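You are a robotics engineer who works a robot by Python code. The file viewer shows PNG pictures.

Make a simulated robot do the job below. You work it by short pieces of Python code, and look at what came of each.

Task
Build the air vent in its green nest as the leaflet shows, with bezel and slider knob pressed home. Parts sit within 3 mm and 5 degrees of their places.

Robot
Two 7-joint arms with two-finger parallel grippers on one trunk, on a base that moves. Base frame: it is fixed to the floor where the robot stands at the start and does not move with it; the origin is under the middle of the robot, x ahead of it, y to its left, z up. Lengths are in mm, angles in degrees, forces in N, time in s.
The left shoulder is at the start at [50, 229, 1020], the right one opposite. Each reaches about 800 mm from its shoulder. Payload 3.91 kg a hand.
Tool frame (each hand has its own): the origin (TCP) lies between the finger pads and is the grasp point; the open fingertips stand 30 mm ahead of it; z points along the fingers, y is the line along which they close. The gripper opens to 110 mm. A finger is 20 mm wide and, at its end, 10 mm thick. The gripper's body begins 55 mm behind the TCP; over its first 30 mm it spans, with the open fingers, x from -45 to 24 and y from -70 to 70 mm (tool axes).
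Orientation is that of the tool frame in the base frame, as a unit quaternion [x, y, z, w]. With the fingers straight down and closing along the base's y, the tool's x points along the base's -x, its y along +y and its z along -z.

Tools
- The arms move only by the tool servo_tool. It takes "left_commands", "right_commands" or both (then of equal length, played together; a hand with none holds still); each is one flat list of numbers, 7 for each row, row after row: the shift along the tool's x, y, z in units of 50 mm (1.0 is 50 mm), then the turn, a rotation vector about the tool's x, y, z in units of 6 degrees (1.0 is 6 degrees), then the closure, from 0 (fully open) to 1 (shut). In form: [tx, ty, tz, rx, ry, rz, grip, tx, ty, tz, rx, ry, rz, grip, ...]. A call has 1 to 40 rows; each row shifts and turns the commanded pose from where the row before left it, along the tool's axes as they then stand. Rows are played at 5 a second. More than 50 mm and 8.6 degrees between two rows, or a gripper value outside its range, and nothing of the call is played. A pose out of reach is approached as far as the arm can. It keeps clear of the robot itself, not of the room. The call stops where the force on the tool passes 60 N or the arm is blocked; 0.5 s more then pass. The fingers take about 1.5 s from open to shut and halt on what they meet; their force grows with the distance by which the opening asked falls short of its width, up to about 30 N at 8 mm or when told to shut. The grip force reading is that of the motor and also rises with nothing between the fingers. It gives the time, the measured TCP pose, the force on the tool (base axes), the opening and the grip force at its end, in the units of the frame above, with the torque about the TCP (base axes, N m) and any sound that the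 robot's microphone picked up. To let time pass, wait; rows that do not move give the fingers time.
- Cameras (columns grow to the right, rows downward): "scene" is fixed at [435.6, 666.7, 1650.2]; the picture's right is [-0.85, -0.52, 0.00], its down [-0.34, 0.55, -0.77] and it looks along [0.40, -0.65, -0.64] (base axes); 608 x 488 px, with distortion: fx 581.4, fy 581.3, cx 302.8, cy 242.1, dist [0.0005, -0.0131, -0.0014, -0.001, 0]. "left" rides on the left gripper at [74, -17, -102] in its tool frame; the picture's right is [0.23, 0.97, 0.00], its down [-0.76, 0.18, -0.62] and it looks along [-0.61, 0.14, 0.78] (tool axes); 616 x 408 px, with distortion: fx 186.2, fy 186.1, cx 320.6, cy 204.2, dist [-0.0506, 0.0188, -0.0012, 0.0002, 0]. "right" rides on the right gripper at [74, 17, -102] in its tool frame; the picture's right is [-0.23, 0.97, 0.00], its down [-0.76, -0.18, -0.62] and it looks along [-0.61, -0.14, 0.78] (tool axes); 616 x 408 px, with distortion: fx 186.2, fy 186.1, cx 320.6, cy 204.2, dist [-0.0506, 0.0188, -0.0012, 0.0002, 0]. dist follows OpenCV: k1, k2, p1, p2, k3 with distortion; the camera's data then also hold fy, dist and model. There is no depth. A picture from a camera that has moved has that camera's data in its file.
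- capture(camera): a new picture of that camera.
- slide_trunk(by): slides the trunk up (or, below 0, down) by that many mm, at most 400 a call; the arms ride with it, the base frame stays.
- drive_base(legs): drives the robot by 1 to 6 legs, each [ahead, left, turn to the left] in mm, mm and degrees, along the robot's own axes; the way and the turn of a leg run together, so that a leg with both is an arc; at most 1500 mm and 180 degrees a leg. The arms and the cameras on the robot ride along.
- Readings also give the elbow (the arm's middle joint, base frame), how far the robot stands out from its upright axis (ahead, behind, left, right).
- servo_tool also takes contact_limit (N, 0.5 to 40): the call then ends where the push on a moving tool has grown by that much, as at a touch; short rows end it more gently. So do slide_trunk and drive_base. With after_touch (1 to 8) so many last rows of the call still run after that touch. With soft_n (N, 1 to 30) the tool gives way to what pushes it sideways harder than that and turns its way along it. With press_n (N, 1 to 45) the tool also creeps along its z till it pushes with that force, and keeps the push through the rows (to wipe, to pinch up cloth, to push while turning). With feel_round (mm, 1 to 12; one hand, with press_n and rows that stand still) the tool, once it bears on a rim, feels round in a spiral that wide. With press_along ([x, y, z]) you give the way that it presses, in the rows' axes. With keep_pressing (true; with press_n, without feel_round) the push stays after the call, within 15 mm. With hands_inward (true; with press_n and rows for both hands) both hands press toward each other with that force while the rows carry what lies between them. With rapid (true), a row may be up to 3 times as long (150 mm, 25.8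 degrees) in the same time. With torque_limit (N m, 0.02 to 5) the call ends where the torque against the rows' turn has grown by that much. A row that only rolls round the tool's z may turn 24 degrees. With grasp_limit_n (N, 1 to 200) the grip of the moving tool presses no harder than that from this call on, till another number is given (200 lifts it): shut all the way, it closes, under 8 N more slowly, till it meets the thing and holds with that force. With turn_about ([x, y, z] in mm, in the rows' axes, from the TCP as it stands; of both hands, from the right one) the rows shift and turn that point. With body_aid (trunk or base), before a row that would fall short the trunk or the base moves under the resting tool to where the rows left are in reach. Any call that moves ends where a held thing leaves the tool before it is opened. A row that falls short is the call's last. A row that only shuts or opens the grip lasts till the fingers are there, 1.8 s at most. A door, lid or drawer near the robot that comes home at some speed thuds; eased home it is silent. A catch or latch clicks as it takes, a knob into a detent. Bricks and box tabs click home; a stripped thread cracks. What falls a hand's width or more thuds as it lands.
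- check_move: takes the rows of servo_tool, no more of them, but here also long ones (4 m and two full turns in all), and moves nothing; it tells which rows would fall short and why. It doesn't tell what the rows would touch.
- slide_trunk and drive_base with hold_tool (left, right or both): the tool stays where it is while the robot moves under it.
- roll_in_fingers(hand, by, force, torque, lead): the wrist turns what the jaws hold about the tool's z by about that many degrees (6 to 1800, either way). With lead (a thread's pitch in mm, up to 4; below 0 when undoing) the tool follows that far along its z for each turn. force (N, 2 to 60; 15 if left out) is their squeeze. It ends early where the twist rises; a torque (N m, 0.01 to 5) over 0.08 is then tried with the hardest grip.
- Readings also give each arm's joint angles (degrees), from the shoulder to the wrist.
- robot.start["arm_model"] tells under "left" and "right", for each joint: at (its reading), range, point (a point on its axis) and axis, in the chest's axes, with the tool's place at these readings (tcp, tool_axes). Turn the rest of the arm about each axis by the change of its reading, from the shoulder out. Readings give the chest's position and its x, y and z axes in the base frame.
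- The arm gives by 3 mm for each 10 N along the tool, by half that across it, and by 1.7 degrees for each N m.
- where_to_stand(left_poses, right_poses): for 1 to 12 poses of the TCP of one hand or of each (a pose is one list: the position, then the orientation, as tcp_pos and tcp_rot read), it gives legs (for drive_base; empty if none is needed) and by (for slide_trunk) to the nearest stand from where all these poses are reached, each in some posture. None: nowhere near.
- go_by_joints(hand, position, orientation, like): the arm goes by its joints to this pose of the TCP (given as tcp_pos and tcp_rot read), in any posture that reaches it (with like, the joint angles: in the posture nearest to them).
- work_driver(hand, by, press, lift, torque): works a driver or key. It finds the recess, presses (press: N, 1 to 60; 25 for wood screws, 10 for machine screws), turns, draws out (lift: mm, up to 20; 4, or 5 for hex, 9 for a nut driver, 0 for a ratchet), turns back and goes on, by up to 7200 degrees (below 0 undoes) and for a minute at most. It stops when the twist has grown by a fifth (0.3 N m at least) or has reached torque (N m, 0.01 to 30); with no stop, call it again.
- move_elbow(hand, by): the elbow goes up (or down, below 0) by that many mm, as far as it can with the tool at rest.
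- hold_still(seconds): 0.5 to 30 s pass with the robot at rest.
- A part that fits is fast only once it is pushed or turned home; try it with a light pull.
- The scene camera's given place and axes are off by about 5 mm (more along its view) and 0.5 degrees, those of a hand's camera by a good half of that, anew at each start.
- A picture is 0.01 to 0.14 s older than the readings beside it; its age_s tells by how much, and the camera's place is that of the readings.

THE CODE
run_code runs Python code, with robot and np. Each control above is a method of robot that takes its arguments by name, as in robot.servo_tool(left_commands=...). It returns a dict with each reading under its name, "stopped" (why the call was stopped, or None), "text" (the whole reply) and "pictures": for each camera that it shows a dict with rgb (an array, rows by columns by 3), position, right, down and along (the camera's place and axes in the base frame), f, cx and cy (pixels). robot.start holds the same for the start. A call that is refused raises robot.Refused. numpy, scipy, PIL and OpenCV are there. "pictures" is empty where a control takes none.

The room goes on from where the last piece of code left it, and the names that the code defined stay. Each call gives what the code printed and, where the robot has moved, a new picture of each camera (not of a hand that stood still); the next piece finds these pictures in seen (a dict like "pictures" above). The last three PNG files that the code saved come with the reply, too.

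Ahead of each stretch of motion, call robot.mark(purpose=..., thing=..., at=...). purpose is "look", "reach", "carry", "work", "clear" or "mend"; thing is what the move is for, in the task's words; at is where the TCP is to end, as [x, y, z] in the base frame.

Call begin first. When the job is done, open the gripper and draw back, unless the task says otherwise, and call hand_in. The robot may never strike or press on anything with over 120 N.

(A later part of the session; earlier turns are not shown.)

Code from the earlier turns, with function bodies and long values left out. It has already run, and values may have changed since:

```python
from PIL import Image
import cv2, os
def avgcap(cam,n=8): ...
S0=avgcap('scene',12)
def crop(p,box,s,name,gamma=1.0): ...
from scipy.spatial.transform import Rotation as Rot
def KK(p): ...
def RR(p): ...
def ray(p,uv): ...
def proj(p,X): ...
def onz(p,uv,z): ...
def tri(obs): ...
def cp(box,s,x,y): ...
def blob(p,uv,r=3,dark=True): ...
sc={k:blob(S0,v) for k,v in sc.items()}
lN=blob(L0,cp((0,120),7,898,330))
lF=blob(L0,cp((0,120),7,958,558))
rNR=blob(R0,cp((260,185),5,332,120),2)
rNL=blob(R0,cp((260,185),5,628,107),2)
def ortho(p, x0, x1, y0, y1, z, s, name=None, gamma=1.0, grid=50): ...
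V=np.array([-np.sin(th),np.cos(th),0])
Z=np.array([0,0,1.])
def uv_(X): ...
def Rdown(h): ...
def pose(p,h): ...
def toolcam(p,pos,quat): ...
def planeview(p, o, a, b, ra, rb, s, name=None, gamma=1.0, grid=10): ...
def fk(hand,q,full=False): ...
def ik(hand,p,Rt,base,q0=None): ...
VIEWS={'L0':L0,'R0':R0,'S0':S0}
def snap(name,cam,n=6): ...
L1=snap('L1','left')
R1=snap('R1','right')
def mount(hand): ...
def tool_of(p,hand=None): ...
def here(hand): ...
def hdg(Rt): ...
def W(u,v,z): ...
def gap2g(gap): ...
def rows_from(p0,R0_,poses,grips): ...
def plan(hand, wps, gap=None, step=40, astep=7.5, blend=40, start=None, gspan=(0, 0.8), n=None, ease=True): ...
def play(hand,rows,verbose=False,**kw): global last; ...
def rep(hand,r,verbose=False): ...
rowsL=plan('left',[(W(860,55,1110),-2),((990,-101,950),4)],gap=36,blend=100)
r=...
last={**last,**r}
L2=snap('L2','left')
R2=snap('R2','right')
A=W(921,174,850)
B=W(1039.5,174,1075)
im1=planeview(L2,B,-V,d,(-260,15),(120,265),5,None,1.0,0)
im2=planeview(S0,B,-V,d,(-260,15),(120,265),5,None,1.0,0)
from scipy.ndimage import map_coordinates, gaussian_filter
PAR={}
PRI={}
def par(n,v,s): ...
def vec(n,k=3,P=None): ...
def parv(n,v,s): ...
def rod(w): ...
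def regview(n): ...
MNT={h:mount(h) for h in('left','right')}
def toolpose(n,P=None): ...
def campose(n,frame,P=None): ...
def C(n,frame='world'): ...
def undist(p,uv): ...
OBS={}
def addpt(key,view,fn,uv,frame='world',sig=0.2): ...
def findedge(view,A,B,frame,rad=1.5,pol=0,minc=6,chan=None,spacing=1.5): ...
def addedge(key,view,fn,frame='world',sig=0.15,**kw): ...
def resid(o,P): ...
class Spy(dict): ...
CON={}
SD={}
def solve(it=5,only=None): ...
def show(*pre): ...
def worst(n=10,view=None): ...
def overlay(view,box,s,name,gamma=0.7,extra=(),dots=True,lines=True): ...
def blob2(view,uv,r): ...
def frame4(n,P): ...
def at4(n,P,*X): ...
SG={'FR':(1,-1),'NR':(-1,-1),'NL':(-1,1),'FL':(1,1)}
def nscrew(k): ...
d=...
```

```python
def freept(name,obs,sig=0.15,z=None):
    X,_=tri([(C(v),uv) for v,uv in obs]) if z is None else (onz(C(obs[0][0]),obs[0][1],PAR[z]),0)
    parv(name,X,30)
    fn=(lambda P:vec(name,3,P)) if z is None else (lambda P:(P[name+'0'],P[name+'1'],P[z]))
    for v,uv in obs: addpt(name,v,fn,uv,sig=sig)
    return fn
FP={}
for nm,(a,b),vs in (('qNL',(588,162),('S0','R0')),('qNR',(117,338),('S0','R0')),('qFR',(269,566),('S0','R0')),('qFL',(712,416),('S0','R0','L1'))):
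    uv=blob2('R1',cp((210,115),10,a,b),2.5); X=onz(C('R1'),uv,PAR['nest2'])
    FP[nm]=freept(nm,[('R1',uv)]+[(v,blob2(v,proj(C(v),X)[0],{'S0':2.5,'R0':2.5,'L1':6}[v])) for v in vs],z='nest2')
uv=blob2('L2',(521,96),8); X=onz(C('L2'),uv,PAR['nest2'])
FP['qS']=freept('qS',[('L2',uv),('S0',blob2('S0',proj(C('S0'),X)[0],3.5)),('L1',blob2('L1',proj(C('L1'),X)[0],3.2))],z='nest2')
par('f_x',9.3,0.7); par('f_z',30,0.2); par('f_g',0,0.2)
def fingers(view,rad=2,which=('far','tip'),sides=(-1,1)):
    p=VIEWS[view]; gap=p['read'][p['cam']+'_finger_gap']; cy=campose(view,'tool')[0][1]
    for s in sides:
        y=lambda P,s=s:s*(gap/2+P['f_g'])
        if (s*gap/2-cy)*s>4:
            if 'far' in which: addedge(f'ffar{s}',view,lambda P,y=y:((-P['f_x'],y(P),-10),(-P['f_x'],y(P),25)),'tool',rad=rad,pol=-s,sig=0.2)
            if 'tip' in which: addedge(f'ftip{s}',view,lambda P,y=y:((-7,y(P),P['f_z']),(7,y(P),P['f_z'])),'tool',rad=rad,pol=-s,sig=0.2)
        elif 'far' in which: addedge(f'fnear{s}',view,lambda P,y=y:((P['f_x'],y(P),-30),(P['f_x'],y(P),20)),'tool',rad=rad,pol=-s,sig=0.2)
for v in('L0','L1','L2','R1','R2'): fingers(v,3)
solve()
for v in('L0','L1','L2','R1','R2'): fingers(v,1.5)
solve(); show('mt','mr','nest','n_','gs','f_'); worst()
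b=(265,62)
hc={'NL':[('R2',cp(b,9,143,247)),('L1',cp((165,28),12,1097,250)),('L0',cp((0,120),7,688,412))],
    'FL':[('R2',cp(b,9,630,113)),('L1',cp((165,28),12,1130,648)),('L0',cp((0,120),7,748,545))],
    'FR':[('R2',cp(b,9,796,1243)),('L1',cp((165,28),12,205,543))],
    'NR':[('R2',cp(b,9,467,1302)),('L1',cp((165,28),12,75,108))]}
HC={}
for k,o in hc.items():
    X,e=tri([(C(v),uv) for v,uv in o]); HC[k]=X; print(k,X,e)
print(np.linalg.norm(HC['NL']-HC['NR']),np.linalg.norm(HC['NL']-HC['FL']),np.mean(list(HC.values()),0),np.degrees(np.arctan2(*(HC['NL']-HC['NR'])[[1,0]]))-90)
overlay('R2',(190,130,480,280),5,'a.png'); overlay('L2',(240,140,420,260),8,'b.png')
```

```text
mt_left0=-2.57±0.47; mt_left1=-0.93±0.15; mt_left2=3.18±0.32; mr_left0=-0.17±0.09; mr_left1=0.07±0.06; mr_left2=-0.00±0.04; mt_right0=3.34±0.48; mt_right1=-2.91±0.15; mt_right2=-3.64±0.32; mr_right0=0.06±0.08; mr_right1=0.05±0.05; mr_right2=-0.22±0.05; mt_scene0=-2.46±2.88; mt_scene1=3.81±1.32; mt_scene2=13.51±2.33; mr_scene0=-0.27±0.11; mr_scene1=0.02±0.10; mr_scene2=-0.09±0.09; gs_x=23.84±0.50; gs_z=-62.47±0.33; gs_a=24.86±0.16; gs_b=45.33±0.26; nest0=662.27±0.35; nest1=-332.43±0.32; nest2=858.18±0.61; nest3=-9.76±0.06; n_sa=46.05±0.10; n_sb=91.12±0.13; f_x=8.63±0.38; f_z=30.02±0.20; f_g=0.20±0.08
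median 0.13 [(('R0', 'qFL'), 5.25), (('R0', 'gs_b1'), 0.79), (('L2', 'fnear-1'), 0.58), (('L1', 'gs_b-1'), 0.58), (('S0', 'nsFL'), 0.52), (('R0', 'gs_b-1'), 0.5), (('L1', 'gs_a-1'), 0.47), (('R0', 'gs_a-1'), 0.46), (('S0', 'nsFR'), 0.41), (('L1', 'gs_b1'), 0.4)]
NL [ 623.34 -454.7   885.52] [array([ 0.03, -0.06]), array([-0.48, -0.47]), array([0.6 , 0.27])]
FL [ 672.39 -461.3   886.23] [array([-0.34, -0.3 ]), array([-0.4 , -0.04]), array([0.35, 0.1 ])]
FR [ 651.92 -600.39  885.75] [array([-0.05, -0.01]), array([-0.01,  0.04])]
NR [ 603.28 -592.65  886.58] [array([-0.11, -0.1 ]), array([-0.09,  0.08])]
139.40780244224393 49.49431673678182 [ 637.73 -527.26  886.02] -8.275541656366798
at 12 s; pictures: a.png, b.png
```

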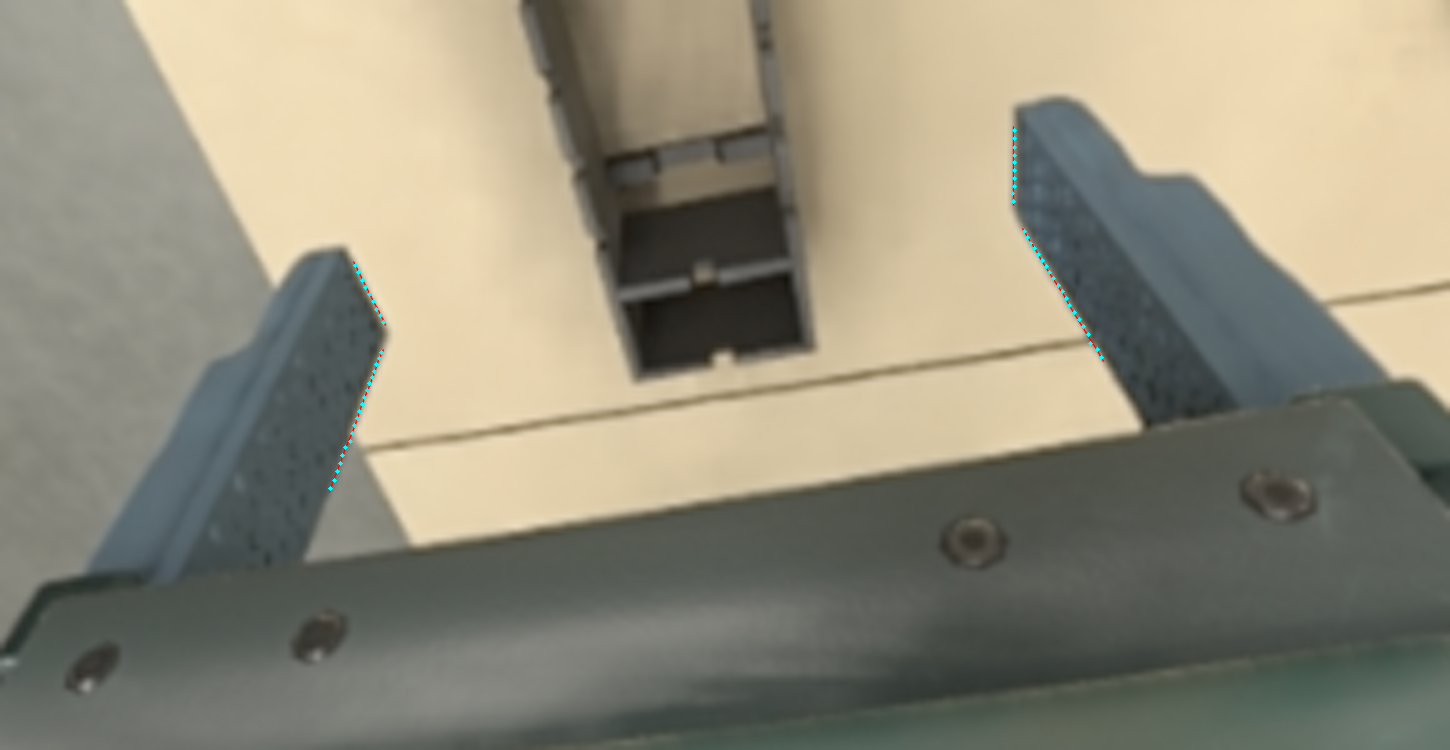

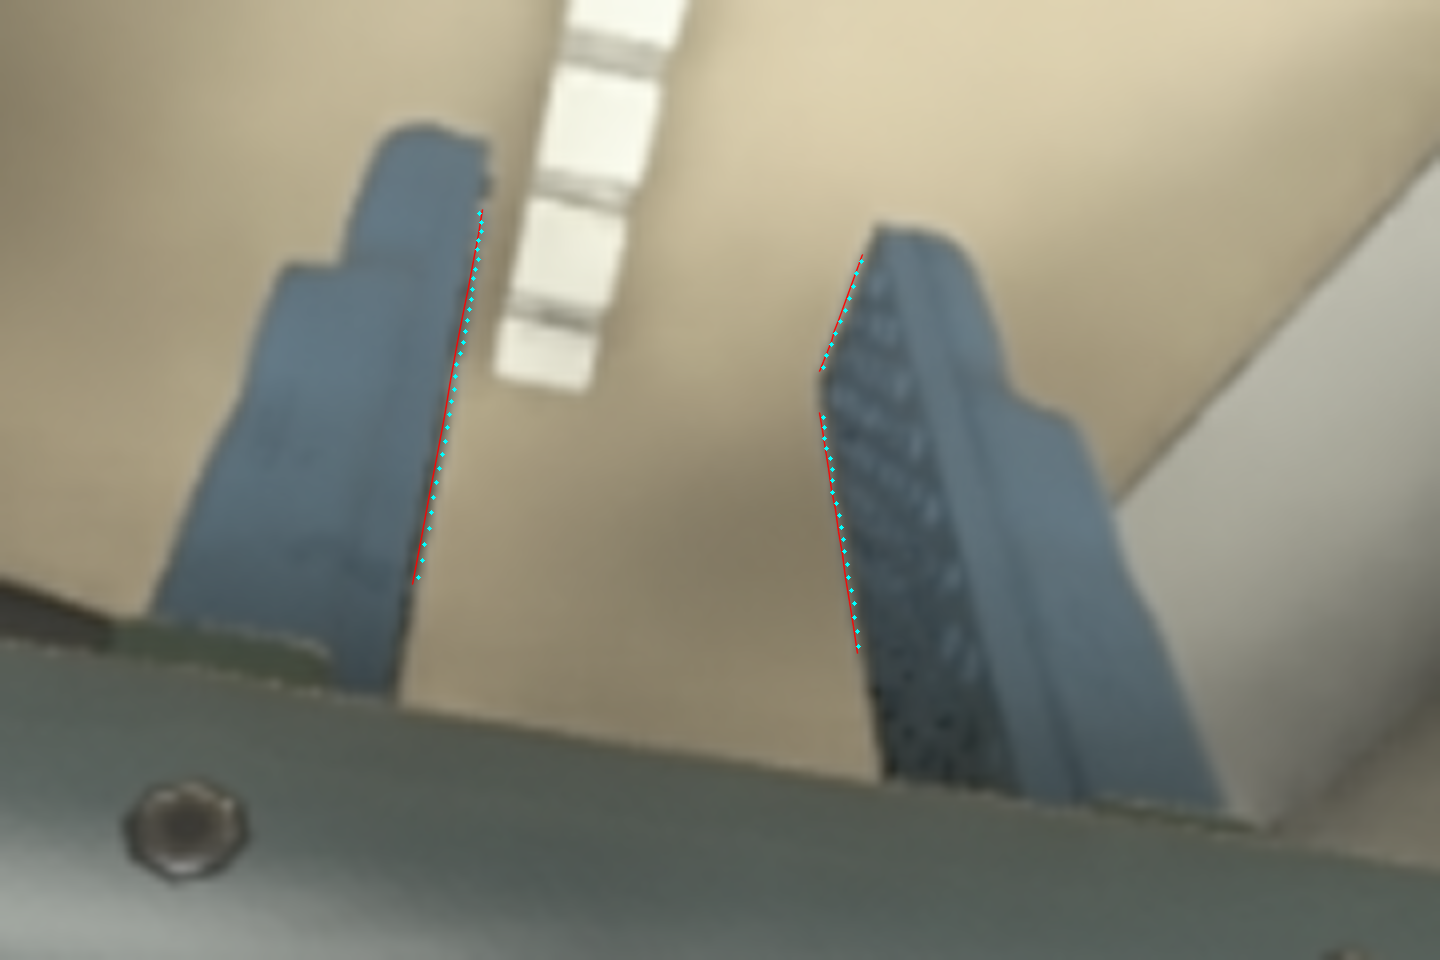

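```python
OBS.pop(('R0','qFL')); OBS.pop(('L2','fnear-1'))
GB={'left':-0.3,'right':0.3}
def fingers(view,rad=2,which=('far','tip'),sides=(-1,1)):
    p=VIEWS[view]; gap=p['read'][p['cam']+'_finger_gap']+GB[p['cam']]; cy=campose(view,'tool')[0][1]
    for s in sides:
        y=lambda P,s=s:s*(gap/2+P['f_g'])
        if (s*gap/2-cy)*s>4:
            if 'far' in which: addedge(f'ffar{s}',view,lambda P,y=y:((-P['f_x'],y(P),-10),(-P['f_x'],y(P),25)),'tool',rad=rad,pol=-s,sig=0.25)
            if 'tip' in which: addedge(f'ftip{s}',view,lambda P,y=y:((-7,y(P),P['f_z']),(7,y(P),P['f_z'])),'tool',rad=rad,pol=-s,sig=0.25)
for v in('L0','L1','L2','R1','R2'): fingers(v,1.5)
par('tab',850,3); parv('h0_',[637.7,-527.3,886,-8.3],[5,5,5,3]); par('h_w',25,1); par('h_l',70,1); par('h_h',36,4)
CON['h0tab']=(lambda P:P['h0_2']-P['h_h']-P['tab'],0.05)
def boxsil(name,view,posefn,dimfn,frame='world',skip=(),trim=0.08,dark=True,**kw):
    # silhouette edges of a box; local x width, y length, z from -h to 0
    def cor(P,s):
        w,l,h=dimfn(P); o,Rm=posefn(P); return o+Rm@np.array([s[0]*w,s[1]*l,(s[2]-1)/2*h])
    c=campose(view,frame)[0]; o,Rm=posefn(PAR)
    def vis(ax,sg):
        s=np.zeros(3); s[ax]=sg; return (c-cor(PAR,s))@Rm[:,ax]*sg>0
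    keys=[]
    for ax in range(3):
        a,b=[i for i in range(3) if i!=ax]
        for sa in(-1,1):
            for sb in(-1,1):
                if vis(a,sa)==vis(b,sb): continue
                s=np.zeros(3); s[a]=sa; s[b]=sb; key=''.join('0+-'[int(x)] for x in s)
                OBS.pop((view,name+key),None)
                if key in skip: continue
                t=trim.get(key,(0.08,0.92)) if isinstance(trim,dict) else (trim,1-trim)
                s0=s.copy(); s1=s.copy(); s0[ax]=-1+2*t[0]; s1[ax]=-1+2*t[1]
                e=proj(C(view,frame),[cor(PAR,s0),cor(PAR,s1),cor(PAR,np.zeros(3))]); d=e[1]-e[0]
                pol=np.sign(np.array([-d[1],d[0]])@(e[0]-e[2]))*({True:1,False:-1,None:0}[dark])
                addedge(name+key,view,lambda P,s0=s0,s1=s1:(cor(P,s0),cor(P,s1)),frame,pol=pol,**kw); keys.append(key)
    return keys
hd=lambda P:(P['h_w'],P['h_l'],P['h_h'])
for rad in(2,1):
    for v,sk in(('R2',()),('L1',()),('R1',()),('L0',()),('S0',('0+-',))): boxsil('h0',v,lambda P:frame4('h0_',P),hd,skip=sk,rad=rad)
    solve()
show('mt','mr','nest','n_','gs','f_','h','tab'); worst()
o,Rm=frame4('h0_',PAR)
a=planeview(C('R2'),o,-Rm[:,1],-Rm[:,0],(-78,78),(-30,30),10,None,0.5,5)
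b=planeview(C('R2'),o-Z*(PAR['h_h']-3),-Rm[:,1],-Rm[:,0],(-78,78),(-30,30),10,None,0.5,5)
Image.fromarray(np.vstack([a,b])).save('a.png')
o,Rm=frame4('nest',PAR)
planeview(C('L1'),o+Z*10,-Rm[:,1],-Rm[:,0],(-105,105),(-60,60),7,'b.png',1,10)
a=planeview(C('R2'),o,-Rm[:,1],-Rm[:,0],(35,110),(-60,60),10,None,1,5)
b=planeview(C('R2'),o+Z*16,-Rm[:,1],-Rm[:,0],(35,110),(-60,60),10,None,1,5)
Image.fromarray(np.hstack([a,b])).save('c.png')
```

```text
mt_left0=-2.89±0.44; mt_left1=-0.72±0.14; mt_left2=2.47±0.37; mr_left0=-0.15±0.09; mr_left1=-0.02±0.06; mr_left2=0.01±0.05; mt_right0=3.45±0.44; mt_right1=-2.78±0.15; mt_right2=-4.71±0.37; mr_right0=0.03±0.07; mr_right1=0.05±0.05; mr_right2=-0.20±0.05; mt_scene0=-0.76±2.74; mt_scene1=2.83±1.17; mt_scene2=11.22±2.22; mr_scene0=-0.21±0.11; mr_scene1=0.09±0.10; mr_scene2=-0.07±0.08; gs_x=23.62±0.47; gs_z=-63.26±0.38; gs_a=24.88±0.15; gs_b=45.35±0.24; nest0=662.58±0.34; nest1=-332.51±0.29; nest2=859.04±0.55; nest3=-9.80±0.06; n_sa=46.06±0.08; n_sb=91.24±0.11; f_x=9.31±0.38; f_z=30.02±0.20; f_g=0.55±0.12; tab=848.61±0.57; h0_0=638.03±0.31; h0_1=-527.32±0.30; h0_2=887.68±0.57; h0_3=-8.44±0.07; h_w=24.78±0.05; h_l=69.70±0.10; h_h=39.07±0.21
median 0.12 [(('R1', 'h0+0+'), 0.48), (('S0', 'nsFR'), 0.46), (('S0', 'nsFL'), 0.44), (('R1', 'h00++'), 0.44), (('R2', 'h0+0+'), 0.34), (('L0', 'h0+0+'), 0.31), (('R2', 'h0-0+'), 0.3), (('L2', 'ffar1'), 0.3), (('S0', 'qS'), 0.28), (('R0', 'gs_a-1'), 0.28)]
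at 12 s; pictures: a.png, b.png, c.png
```

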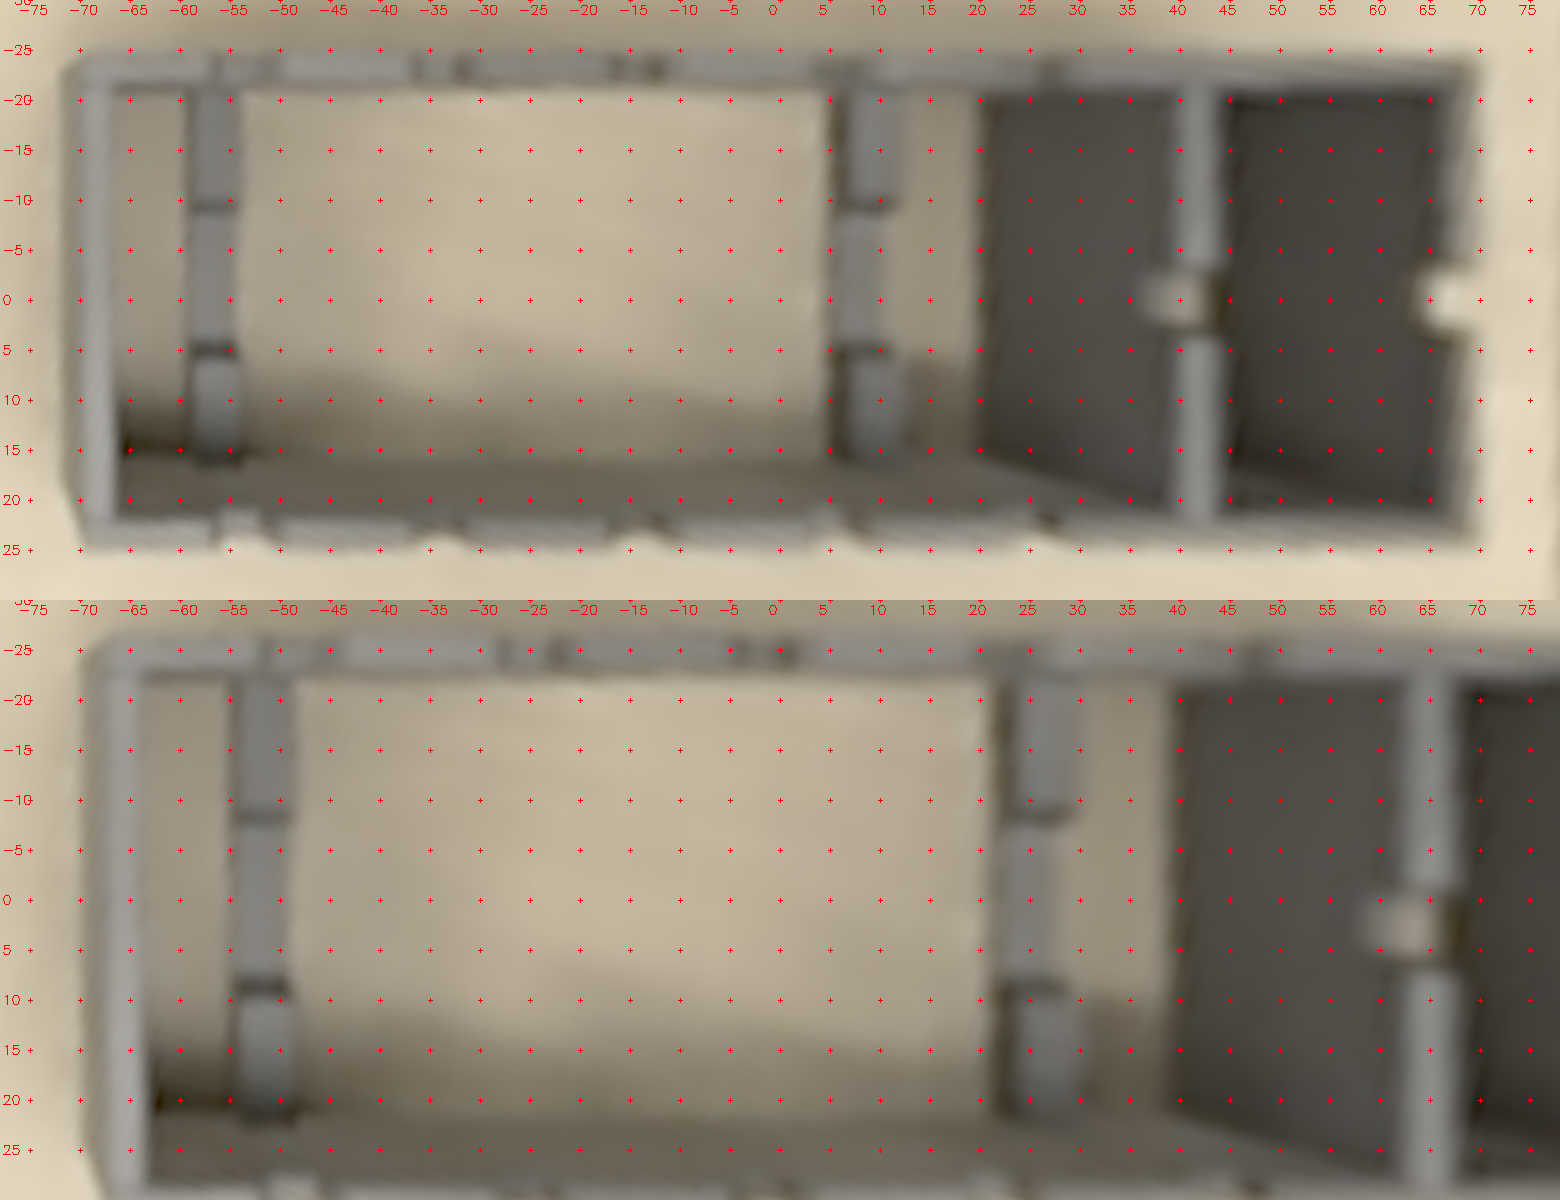

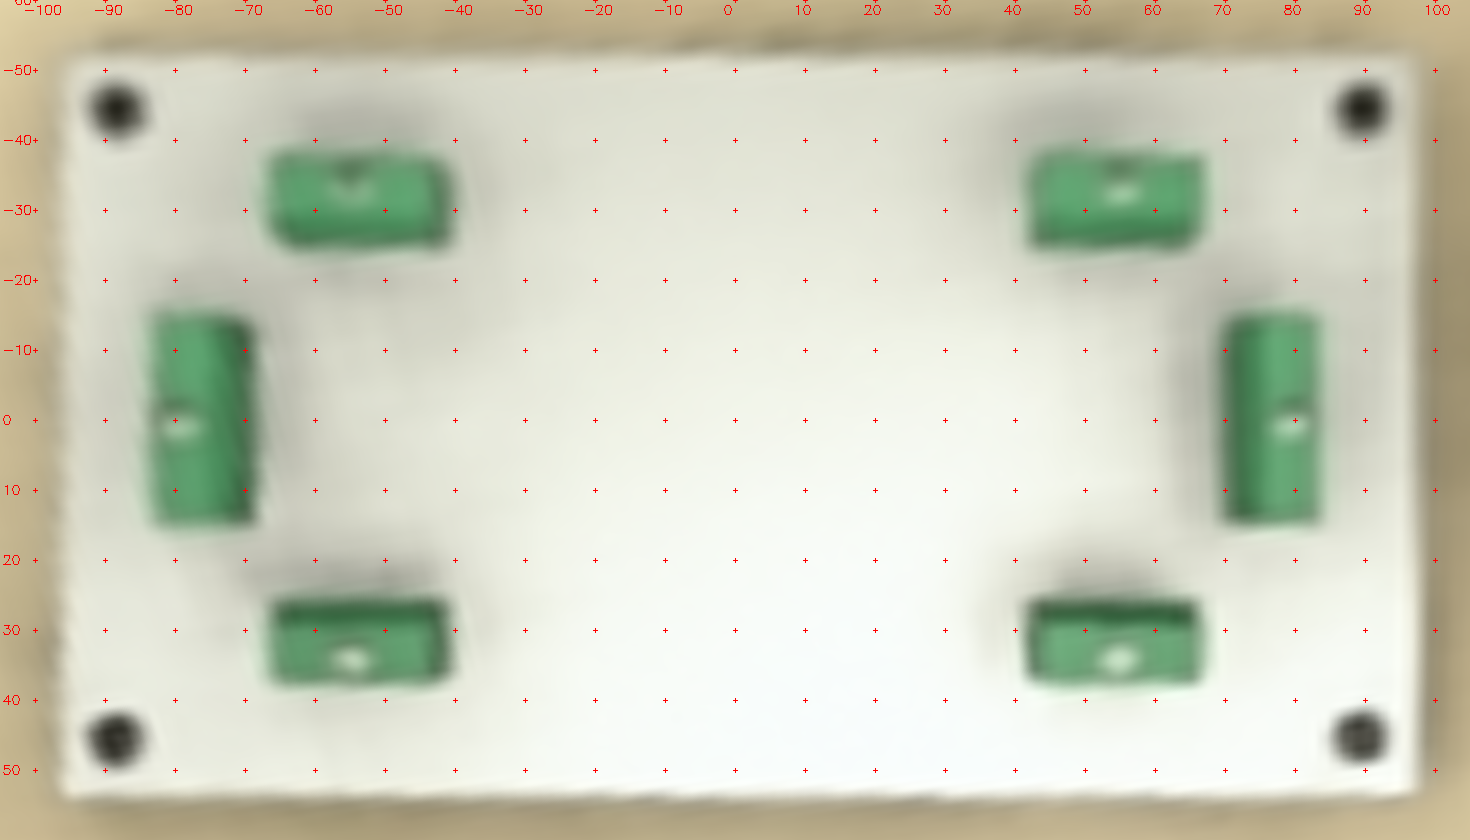

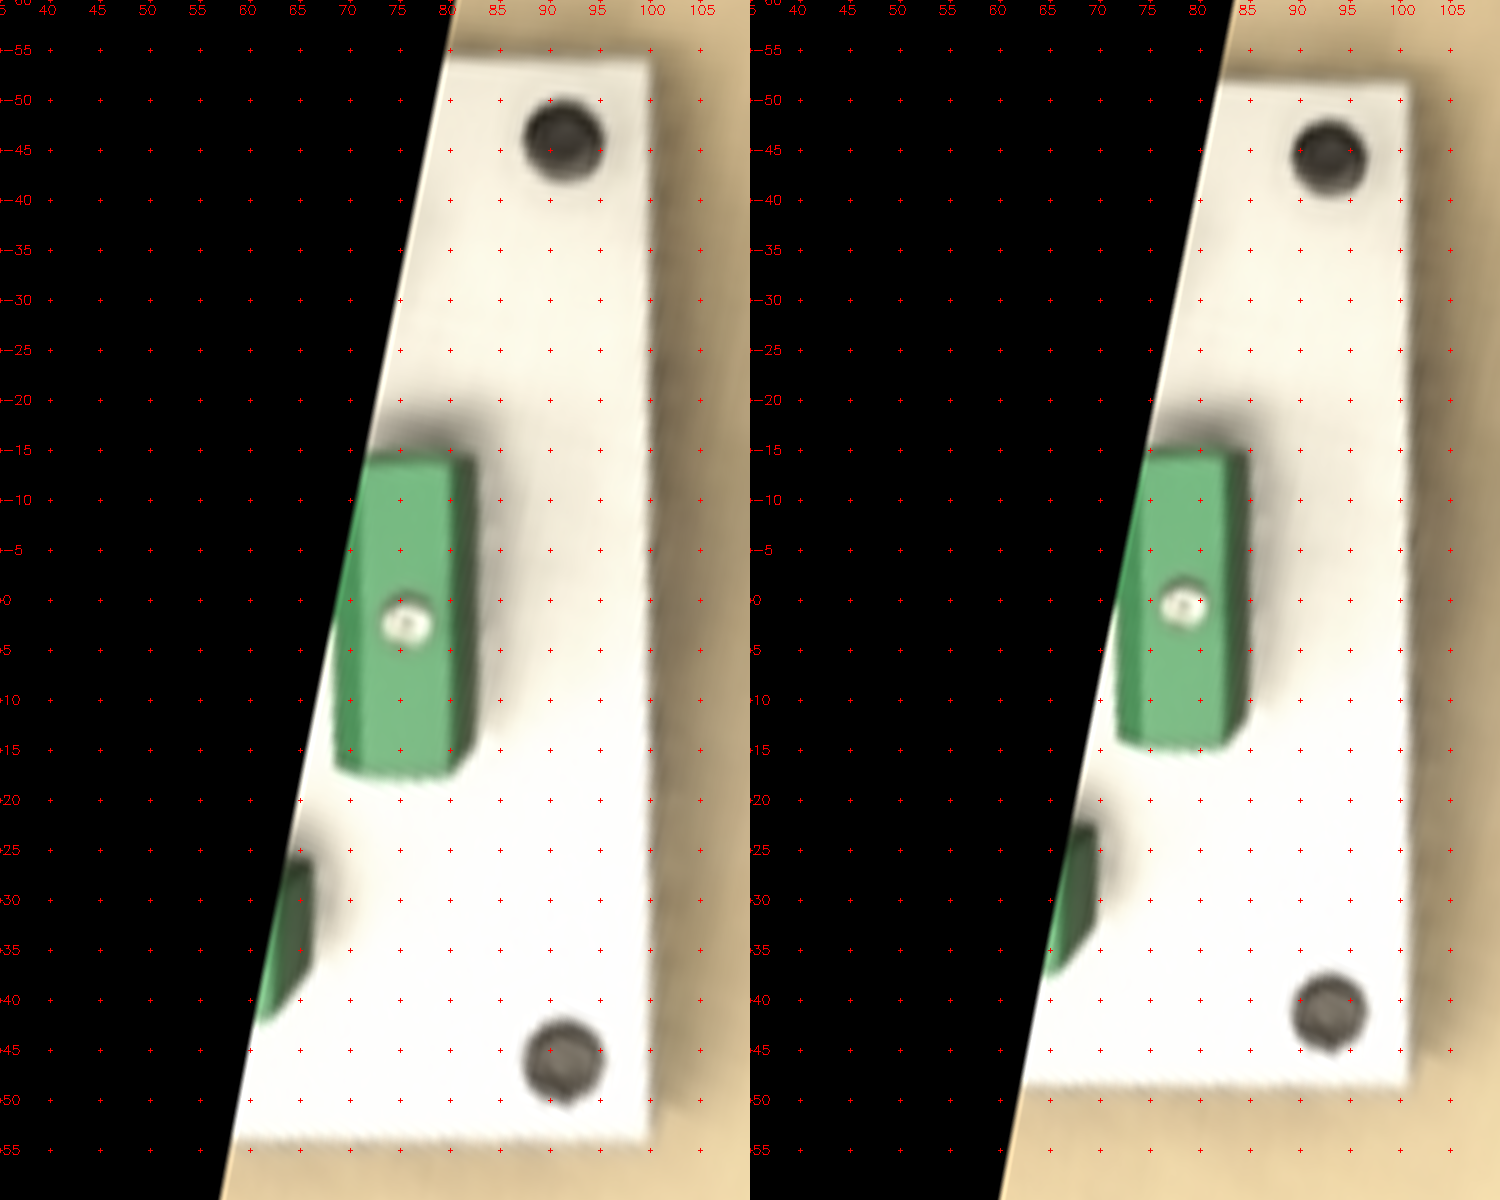

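```python
def TP(view):
    t,Rm=toolpose(view); return t,Rot.from_matrix(Rm)
def look(name,cam,n=5):
    p=snap(name,cam,n); regview(name); return p
def hold(hand,gap,n=1): return [0,0,0,0,0,0,gap2g(gap)]*n
o,Rm=frame4('h0_',PAR); g=o+Z*8; h=PAR['h0_3']-90
robot.mark(purpose='reach',thing='air vent housing',at=list(map(float,g)))
print('target',g,h)
r=play('right',plan('right',[(g+Z*35,h),(g,h)],gap=66,step=25,start=TP('R2')))
R3=look('R3','right')
```

```text
target [ 638.03 -527.32  895.68] -98.4375679846044
right t 13.7 camtool [ 646.57 -527.6   914.56] uvz [ 726.22 -411.11  914.56] hdg [-98.66   0.04   4.27] | tcp [647.5, -529.3, 914.4] F [10.7, -2.9, 37.1] M [-0.4, -1.55, -0.03] gap 68.4 6.9 q [98.5, 61.4, -103.3, 121.4, -92.9, 80.4, -36.8] chestz 1119.9 STOP None ["right joints allow a turn about the tool's z of: [210.0, -130.0]"]
at 14 s; pictures: scene, right
```

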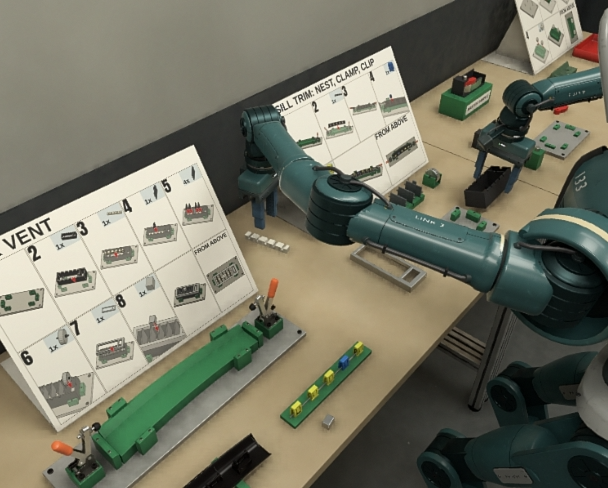

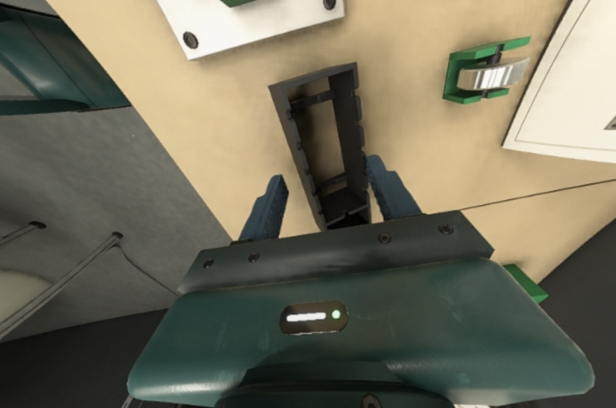

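```python
S3=look('S3','scene')
crop(R3,(220,40,440,250),6,'a.png',0.5)
crop(S3,(450,110,560,225),11,'b.png',0.5)
rows=plan('right',[(g+Z*35,h),(g,h)],gap=66,step=25,start=TP('R2'))
print(np.array(rows).reshape(-1,7))
print(r['text'])
```

```text
[[-0.03 -0.01  0.24  0.01  0.    0.01  0.4 ]
 [-0.05 -0.01  0.44  0.02  0.01  0.03  0.4 ]
 [-0.03 -0.01  0.44  0.01  0.    0.01  0.4 ]
 [-0.   -0.    0.31  0.    0.    0.    0.4 ]
 [ 0.    0.    0.15  0.    0.    0.    0.4 ]]
time: 13.7
left_tcp_pos: [990.5, -100.4, 948.2]
left_tcp_rot: [-0.033, 0.999, -0.001, -0.002]
left_wrist_force: [-0.2, -0.1, 0.0]
left_moment: [0.0, 0.0, 0.02]
left_finger_gap: 36.4
left_grip_force: 0.0
left_joint angles: [97.5, 28.0, -103.4, 51.6, -78.5, 86.7, -138.4]
left_elbow: [744.6, 67.1, 1152.1]
right_tcp_pos: [647.5, -529.3, 914.4]
right_tcp_rot: [0.758, 0.651, 0.024, 0.029]
right_wrist_force: [10.7, -2.9, 37.1]
right_moment: [-0.4, -1.55, -0.03]
right_finger_gap: 68.4
right_grip_force: 6.9
right_joint angles: [98.5, 61.4, -103.3, 121.4, -92.9, 80.4, -36.8]
right_elbow: [405.3, -720.8, 1139.9]
right joints allow a turn about the tool's z of: [210.0, -130.0]
trunk travel left (down, up): [-340.0, 163.0]
robot x, y, heading: [330.4, -188.9, -15.7]
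stands out: [662.0, 295.0, 424.0, 555.0]
chest position: [329.1, -188.6, 1119.9]
chest axes: [[0.9645, -0.264, 0.0015], [0.264, 0.9645, -0.0014], [-0.0011, 0.0018, 1.0]]
at 14 s; pictures: a.png, b.png
```

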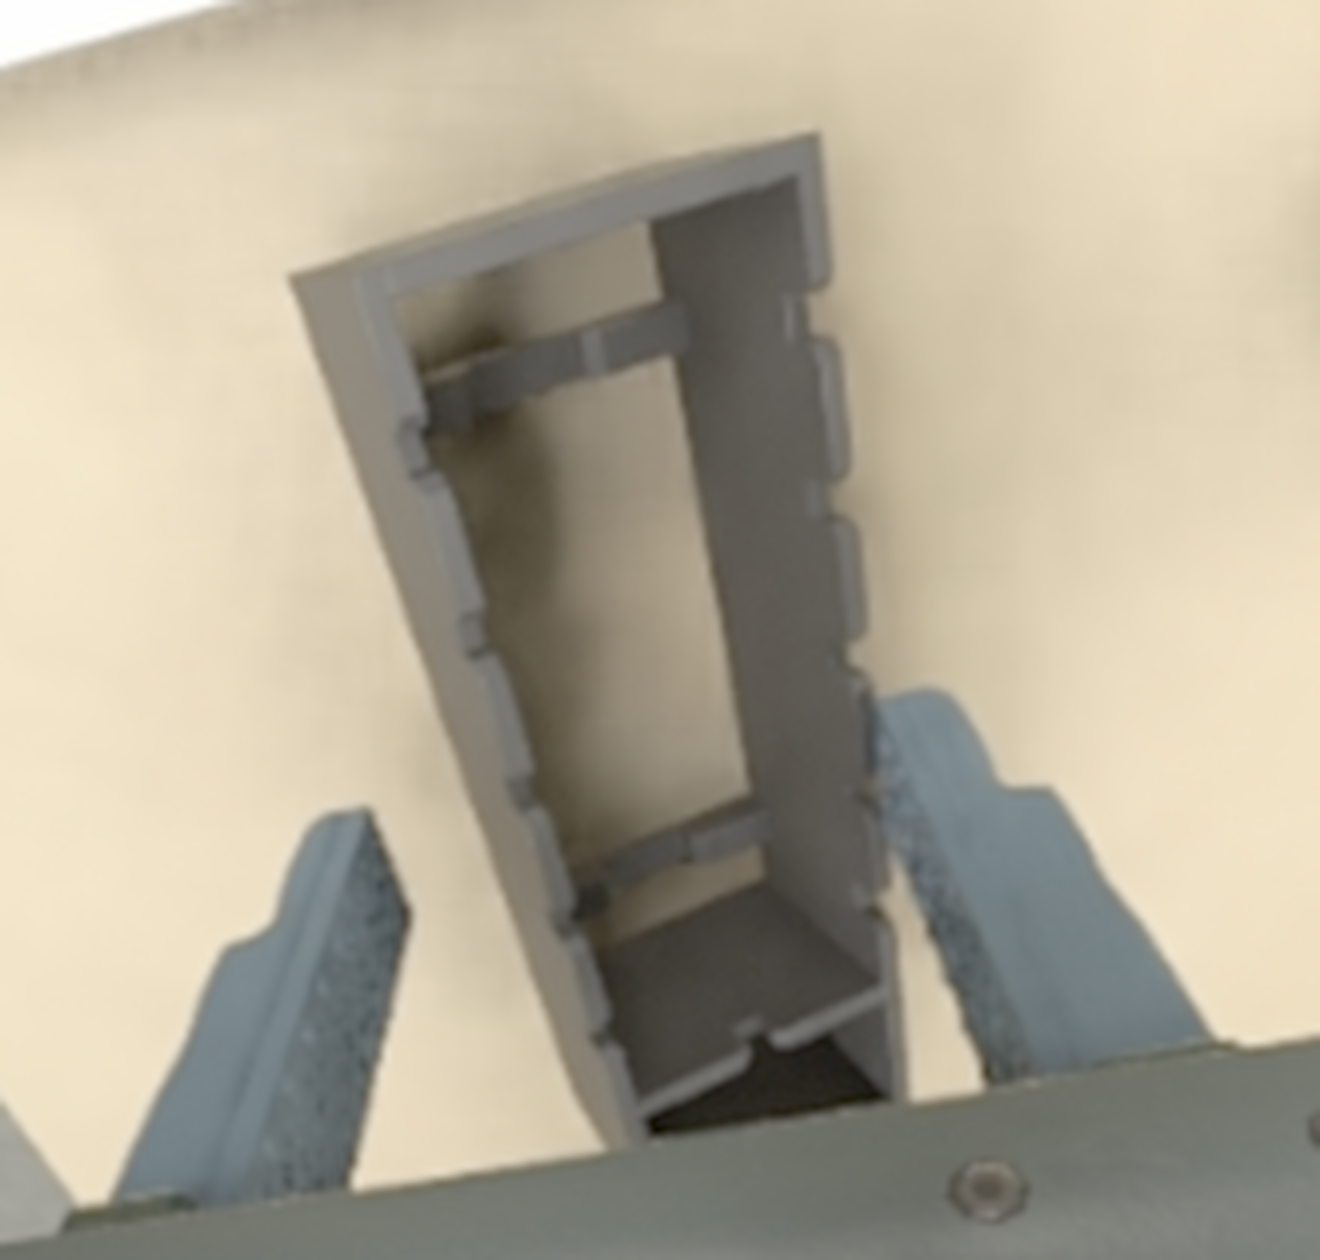

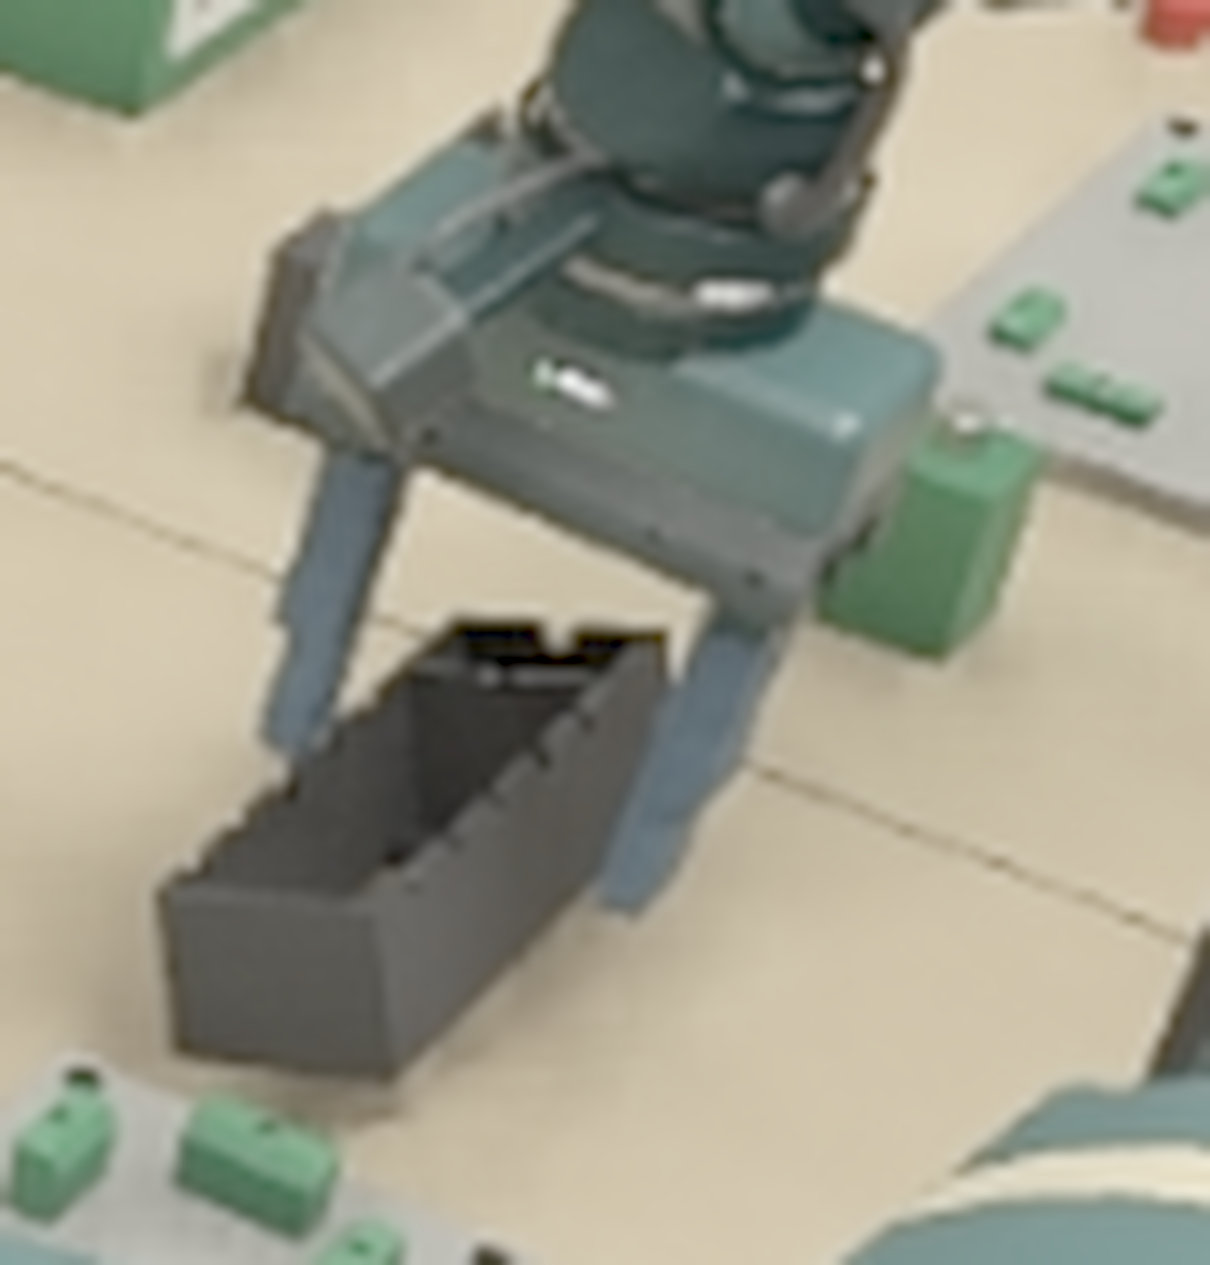

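```python
robot.mark(purpose='mend',thing='air vent housing',at=[642,-527,928])
rows=[]
for dz,gp in((5,66),(5,66),(5,66),(5,66),(4,74),(3,82)): rows+=[0,0,-dz/50,0,0,0,gap2g(gp)]
r=play('right',rows)
R4=look('R4','right')
```

```text
right t 15.1 camtool [ 638.5  -526.7   924.41] uvz [ 718.11 -411.59  924.41] hdg [-98.15   0.09  -0.08] | tcp [639.9, -527.2, 923.2] F [-0.2, -0.1, -0.2] M [0.0, 0.0, -0.01] gap 81.5 0.2 q [99.5, 60.6, -102.3, 120.4, -87.9, 84.1, -38.0] chestz 1119.6 STOP None ["right joints allow a turn about the tool's z of: [210.0, -130.0]"]
at 15 s; pictures: scene, right
```

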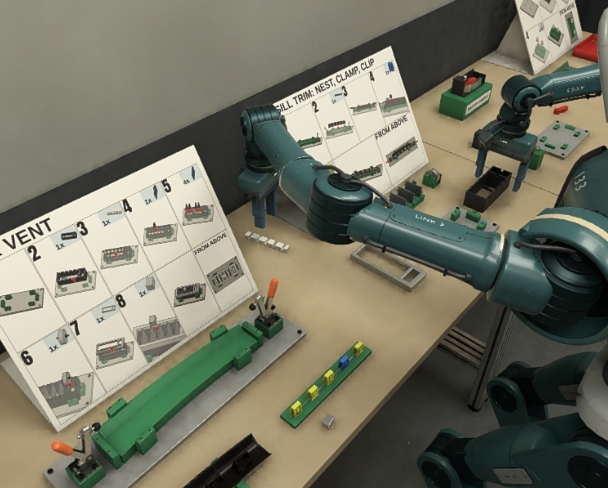

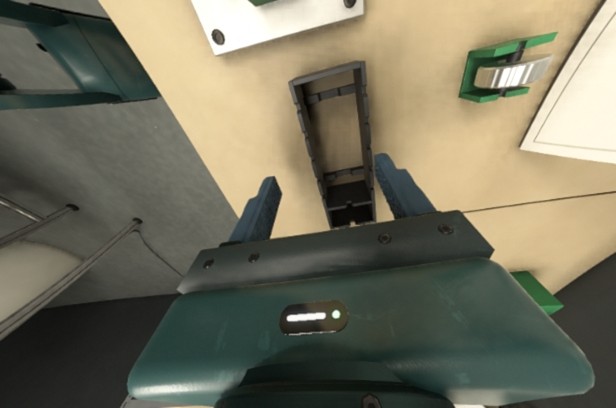

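```python
def screws(view,keys=('NR','FR','NL','FL')):
    c=C(view); got=[]
    for k in keys:
        X=nscrew(k)(PAR); uv=proj(c,X)[0]
        if (X-c['position'])@c['along']<20: continue
        rr=np.max(np.linalg.norm(proj(c,[X+4*np.array([np.cos(a),np.sin(a),0]) for a in np.arange(0,6.3,.5)])-uv,axis=1))
        H_,W_=VIEWS[view]['g'].shape
        if not(rr+1<uv[0]<W_-rr-2 and rr+1<uv[1]<H_-rr-2): continue
        # centre found in the rectified plane
        Xc=X.copy()
        for i in range(4):
            yy,xx=np.mgrid[-6.5:6.51:.25,-6.5:6.51:.25]; q=proj(c,Xc+np.c_[xx.ravel(),yy.ravel(),0*xx.ravel()])
            w=map_coordinates(VIEWS[view]['g'],[q[:,1],q[:,0]],order=1,mode='nearest').reshape(xx.shape); r_=np.hypot(xx,yy)
            bg=np.median(w[(r_>5.7)&(r_<=6.5)]); lo=np.median(w[r_<3]); m=np.clip(((bg-w)/(bg-lo+1e-6)-0.35)/0.3,0,1)*(r_<=6.5)
            Xc=Xc+np.array([(m*xx).sum(),(m*yy).sum(),0])/max(m.sum(),1e-6)
        area=m.sum()/16
        if bg-lo>40 and 35<area<70 and np.linalg.norm(Xc-X)<3.5: addpt('ns'+k,view,nscrew(k),proj(c,Xc)[0],sig=0.15); got.append((k,(Xc-X)[:2].round(1)))
    return got
for v in('R2','R3','R4'): print(screws(v))
fingers('R4',1.5)
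solve()
a=onz(C('R4'),(288.5,81),PAR['h0_2']); b=onz(C('R4'),(365,61.5),PAR['h0_2']); print(a,b)
an=np.arctan2(*(b-a)[[1,0]]); c0=(a+b)/2+70*np.array([np.sin(an),-np.cos(an),0])
parv('h1_',list(c0)+[np.degrees(an)],[5,5,5,3]); CON['h1']=(lambda P:P['h1_2']-P['h0_2'],0.02)
for rad in(4,2,1):
    print(boxsil('h1','R4',lambda P:frame4('h1_',P),hd,skip=('0-+',),rad=rad)); solve()
show('mt','mr','nest','n_','f_','h','tab'); worst()
overlay('R4',(220,40,440,250),6,'a.png',0.5)
```

```text
[('NR', array([-0. , -0.1])), ('FR', array([-0. , -0.2]))]
[('NR', array([-0. ,  0.4]))]
[('NR', array([-0.5,  0.1]))]
[ 640.69 -455.66  887.59] [ 689.59 -463.35  887.59]
['0+-', '-0+', '+0+', '-+0', '++0']
['0+-', '-0+', '+0+', '-+0', '++0']
['0+-', '-0+', '+0+', '-+0', '++0']
mt_left0=-2.87±0.37; mt_left1=-0.71±0.14; mt_left2=2.64±0.36; mr_left0=-0.17±0.08; mr_left1=-0.02±0.05; mr_left2=0.00±0.04; mt_right0=3.49±0.37; mt_right1=-2.74±0.14; mt_right2=-4.54±0.36; mr_right0=0.01±0.07; mr_right1=0.06±0.05; mr_right2=-0.19±0.05; mt_scene0=-0.55±2.72; mt_scene1=2.41±1.13; mt_scene2=11.59±2.19; mr_scene0=-0.22±0.11; mr_scene1=0.09±0.10; mr_scene2=-0.06±0.08; nest0=662.64±0.27; nest1=-332.58±0.27; nest2=859.29±0.50; nest3=-9.81±0.06; n_sa=46.02±0.08; n_sb=91.20±0.11; f_x=9.23±0.33; f_z=30.02±0.20; f_g=0.49±0.11; tab=848.92±0.52; h0_0=638.07±0.23; h0_1=-527.20±0.27; h0_2=888.08±0.51; h0_3=-8.45±0.07; h_w=24.80±0.05; h_l=69.61±0.09; h_h=39.16±0.21; h1_0=654.98±0.25; h1_1=-528.06±0.30; h1_2=888.08±0.51; h1_3=-7.91±0.12
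median 0.13 [(('R1', 'h0+0+'), 0.52), (('S0', 'nsFR'), 0.46), (('R1', 'h00++'), 0.46), (('S0', 'nsFL'), 0.45), (('L0', 'h0+0+'), 0.35), (('L2', 'ffar1'), 0.34), (('R0', 'gs_a-1'), 0.32), (('R2', 'h0+0+'), 0.32), (('R4', 'h1+0+'), 0.32), (('R2', 'h0-0+'), 0.3)]
at 15 s; pictures: a.png
```

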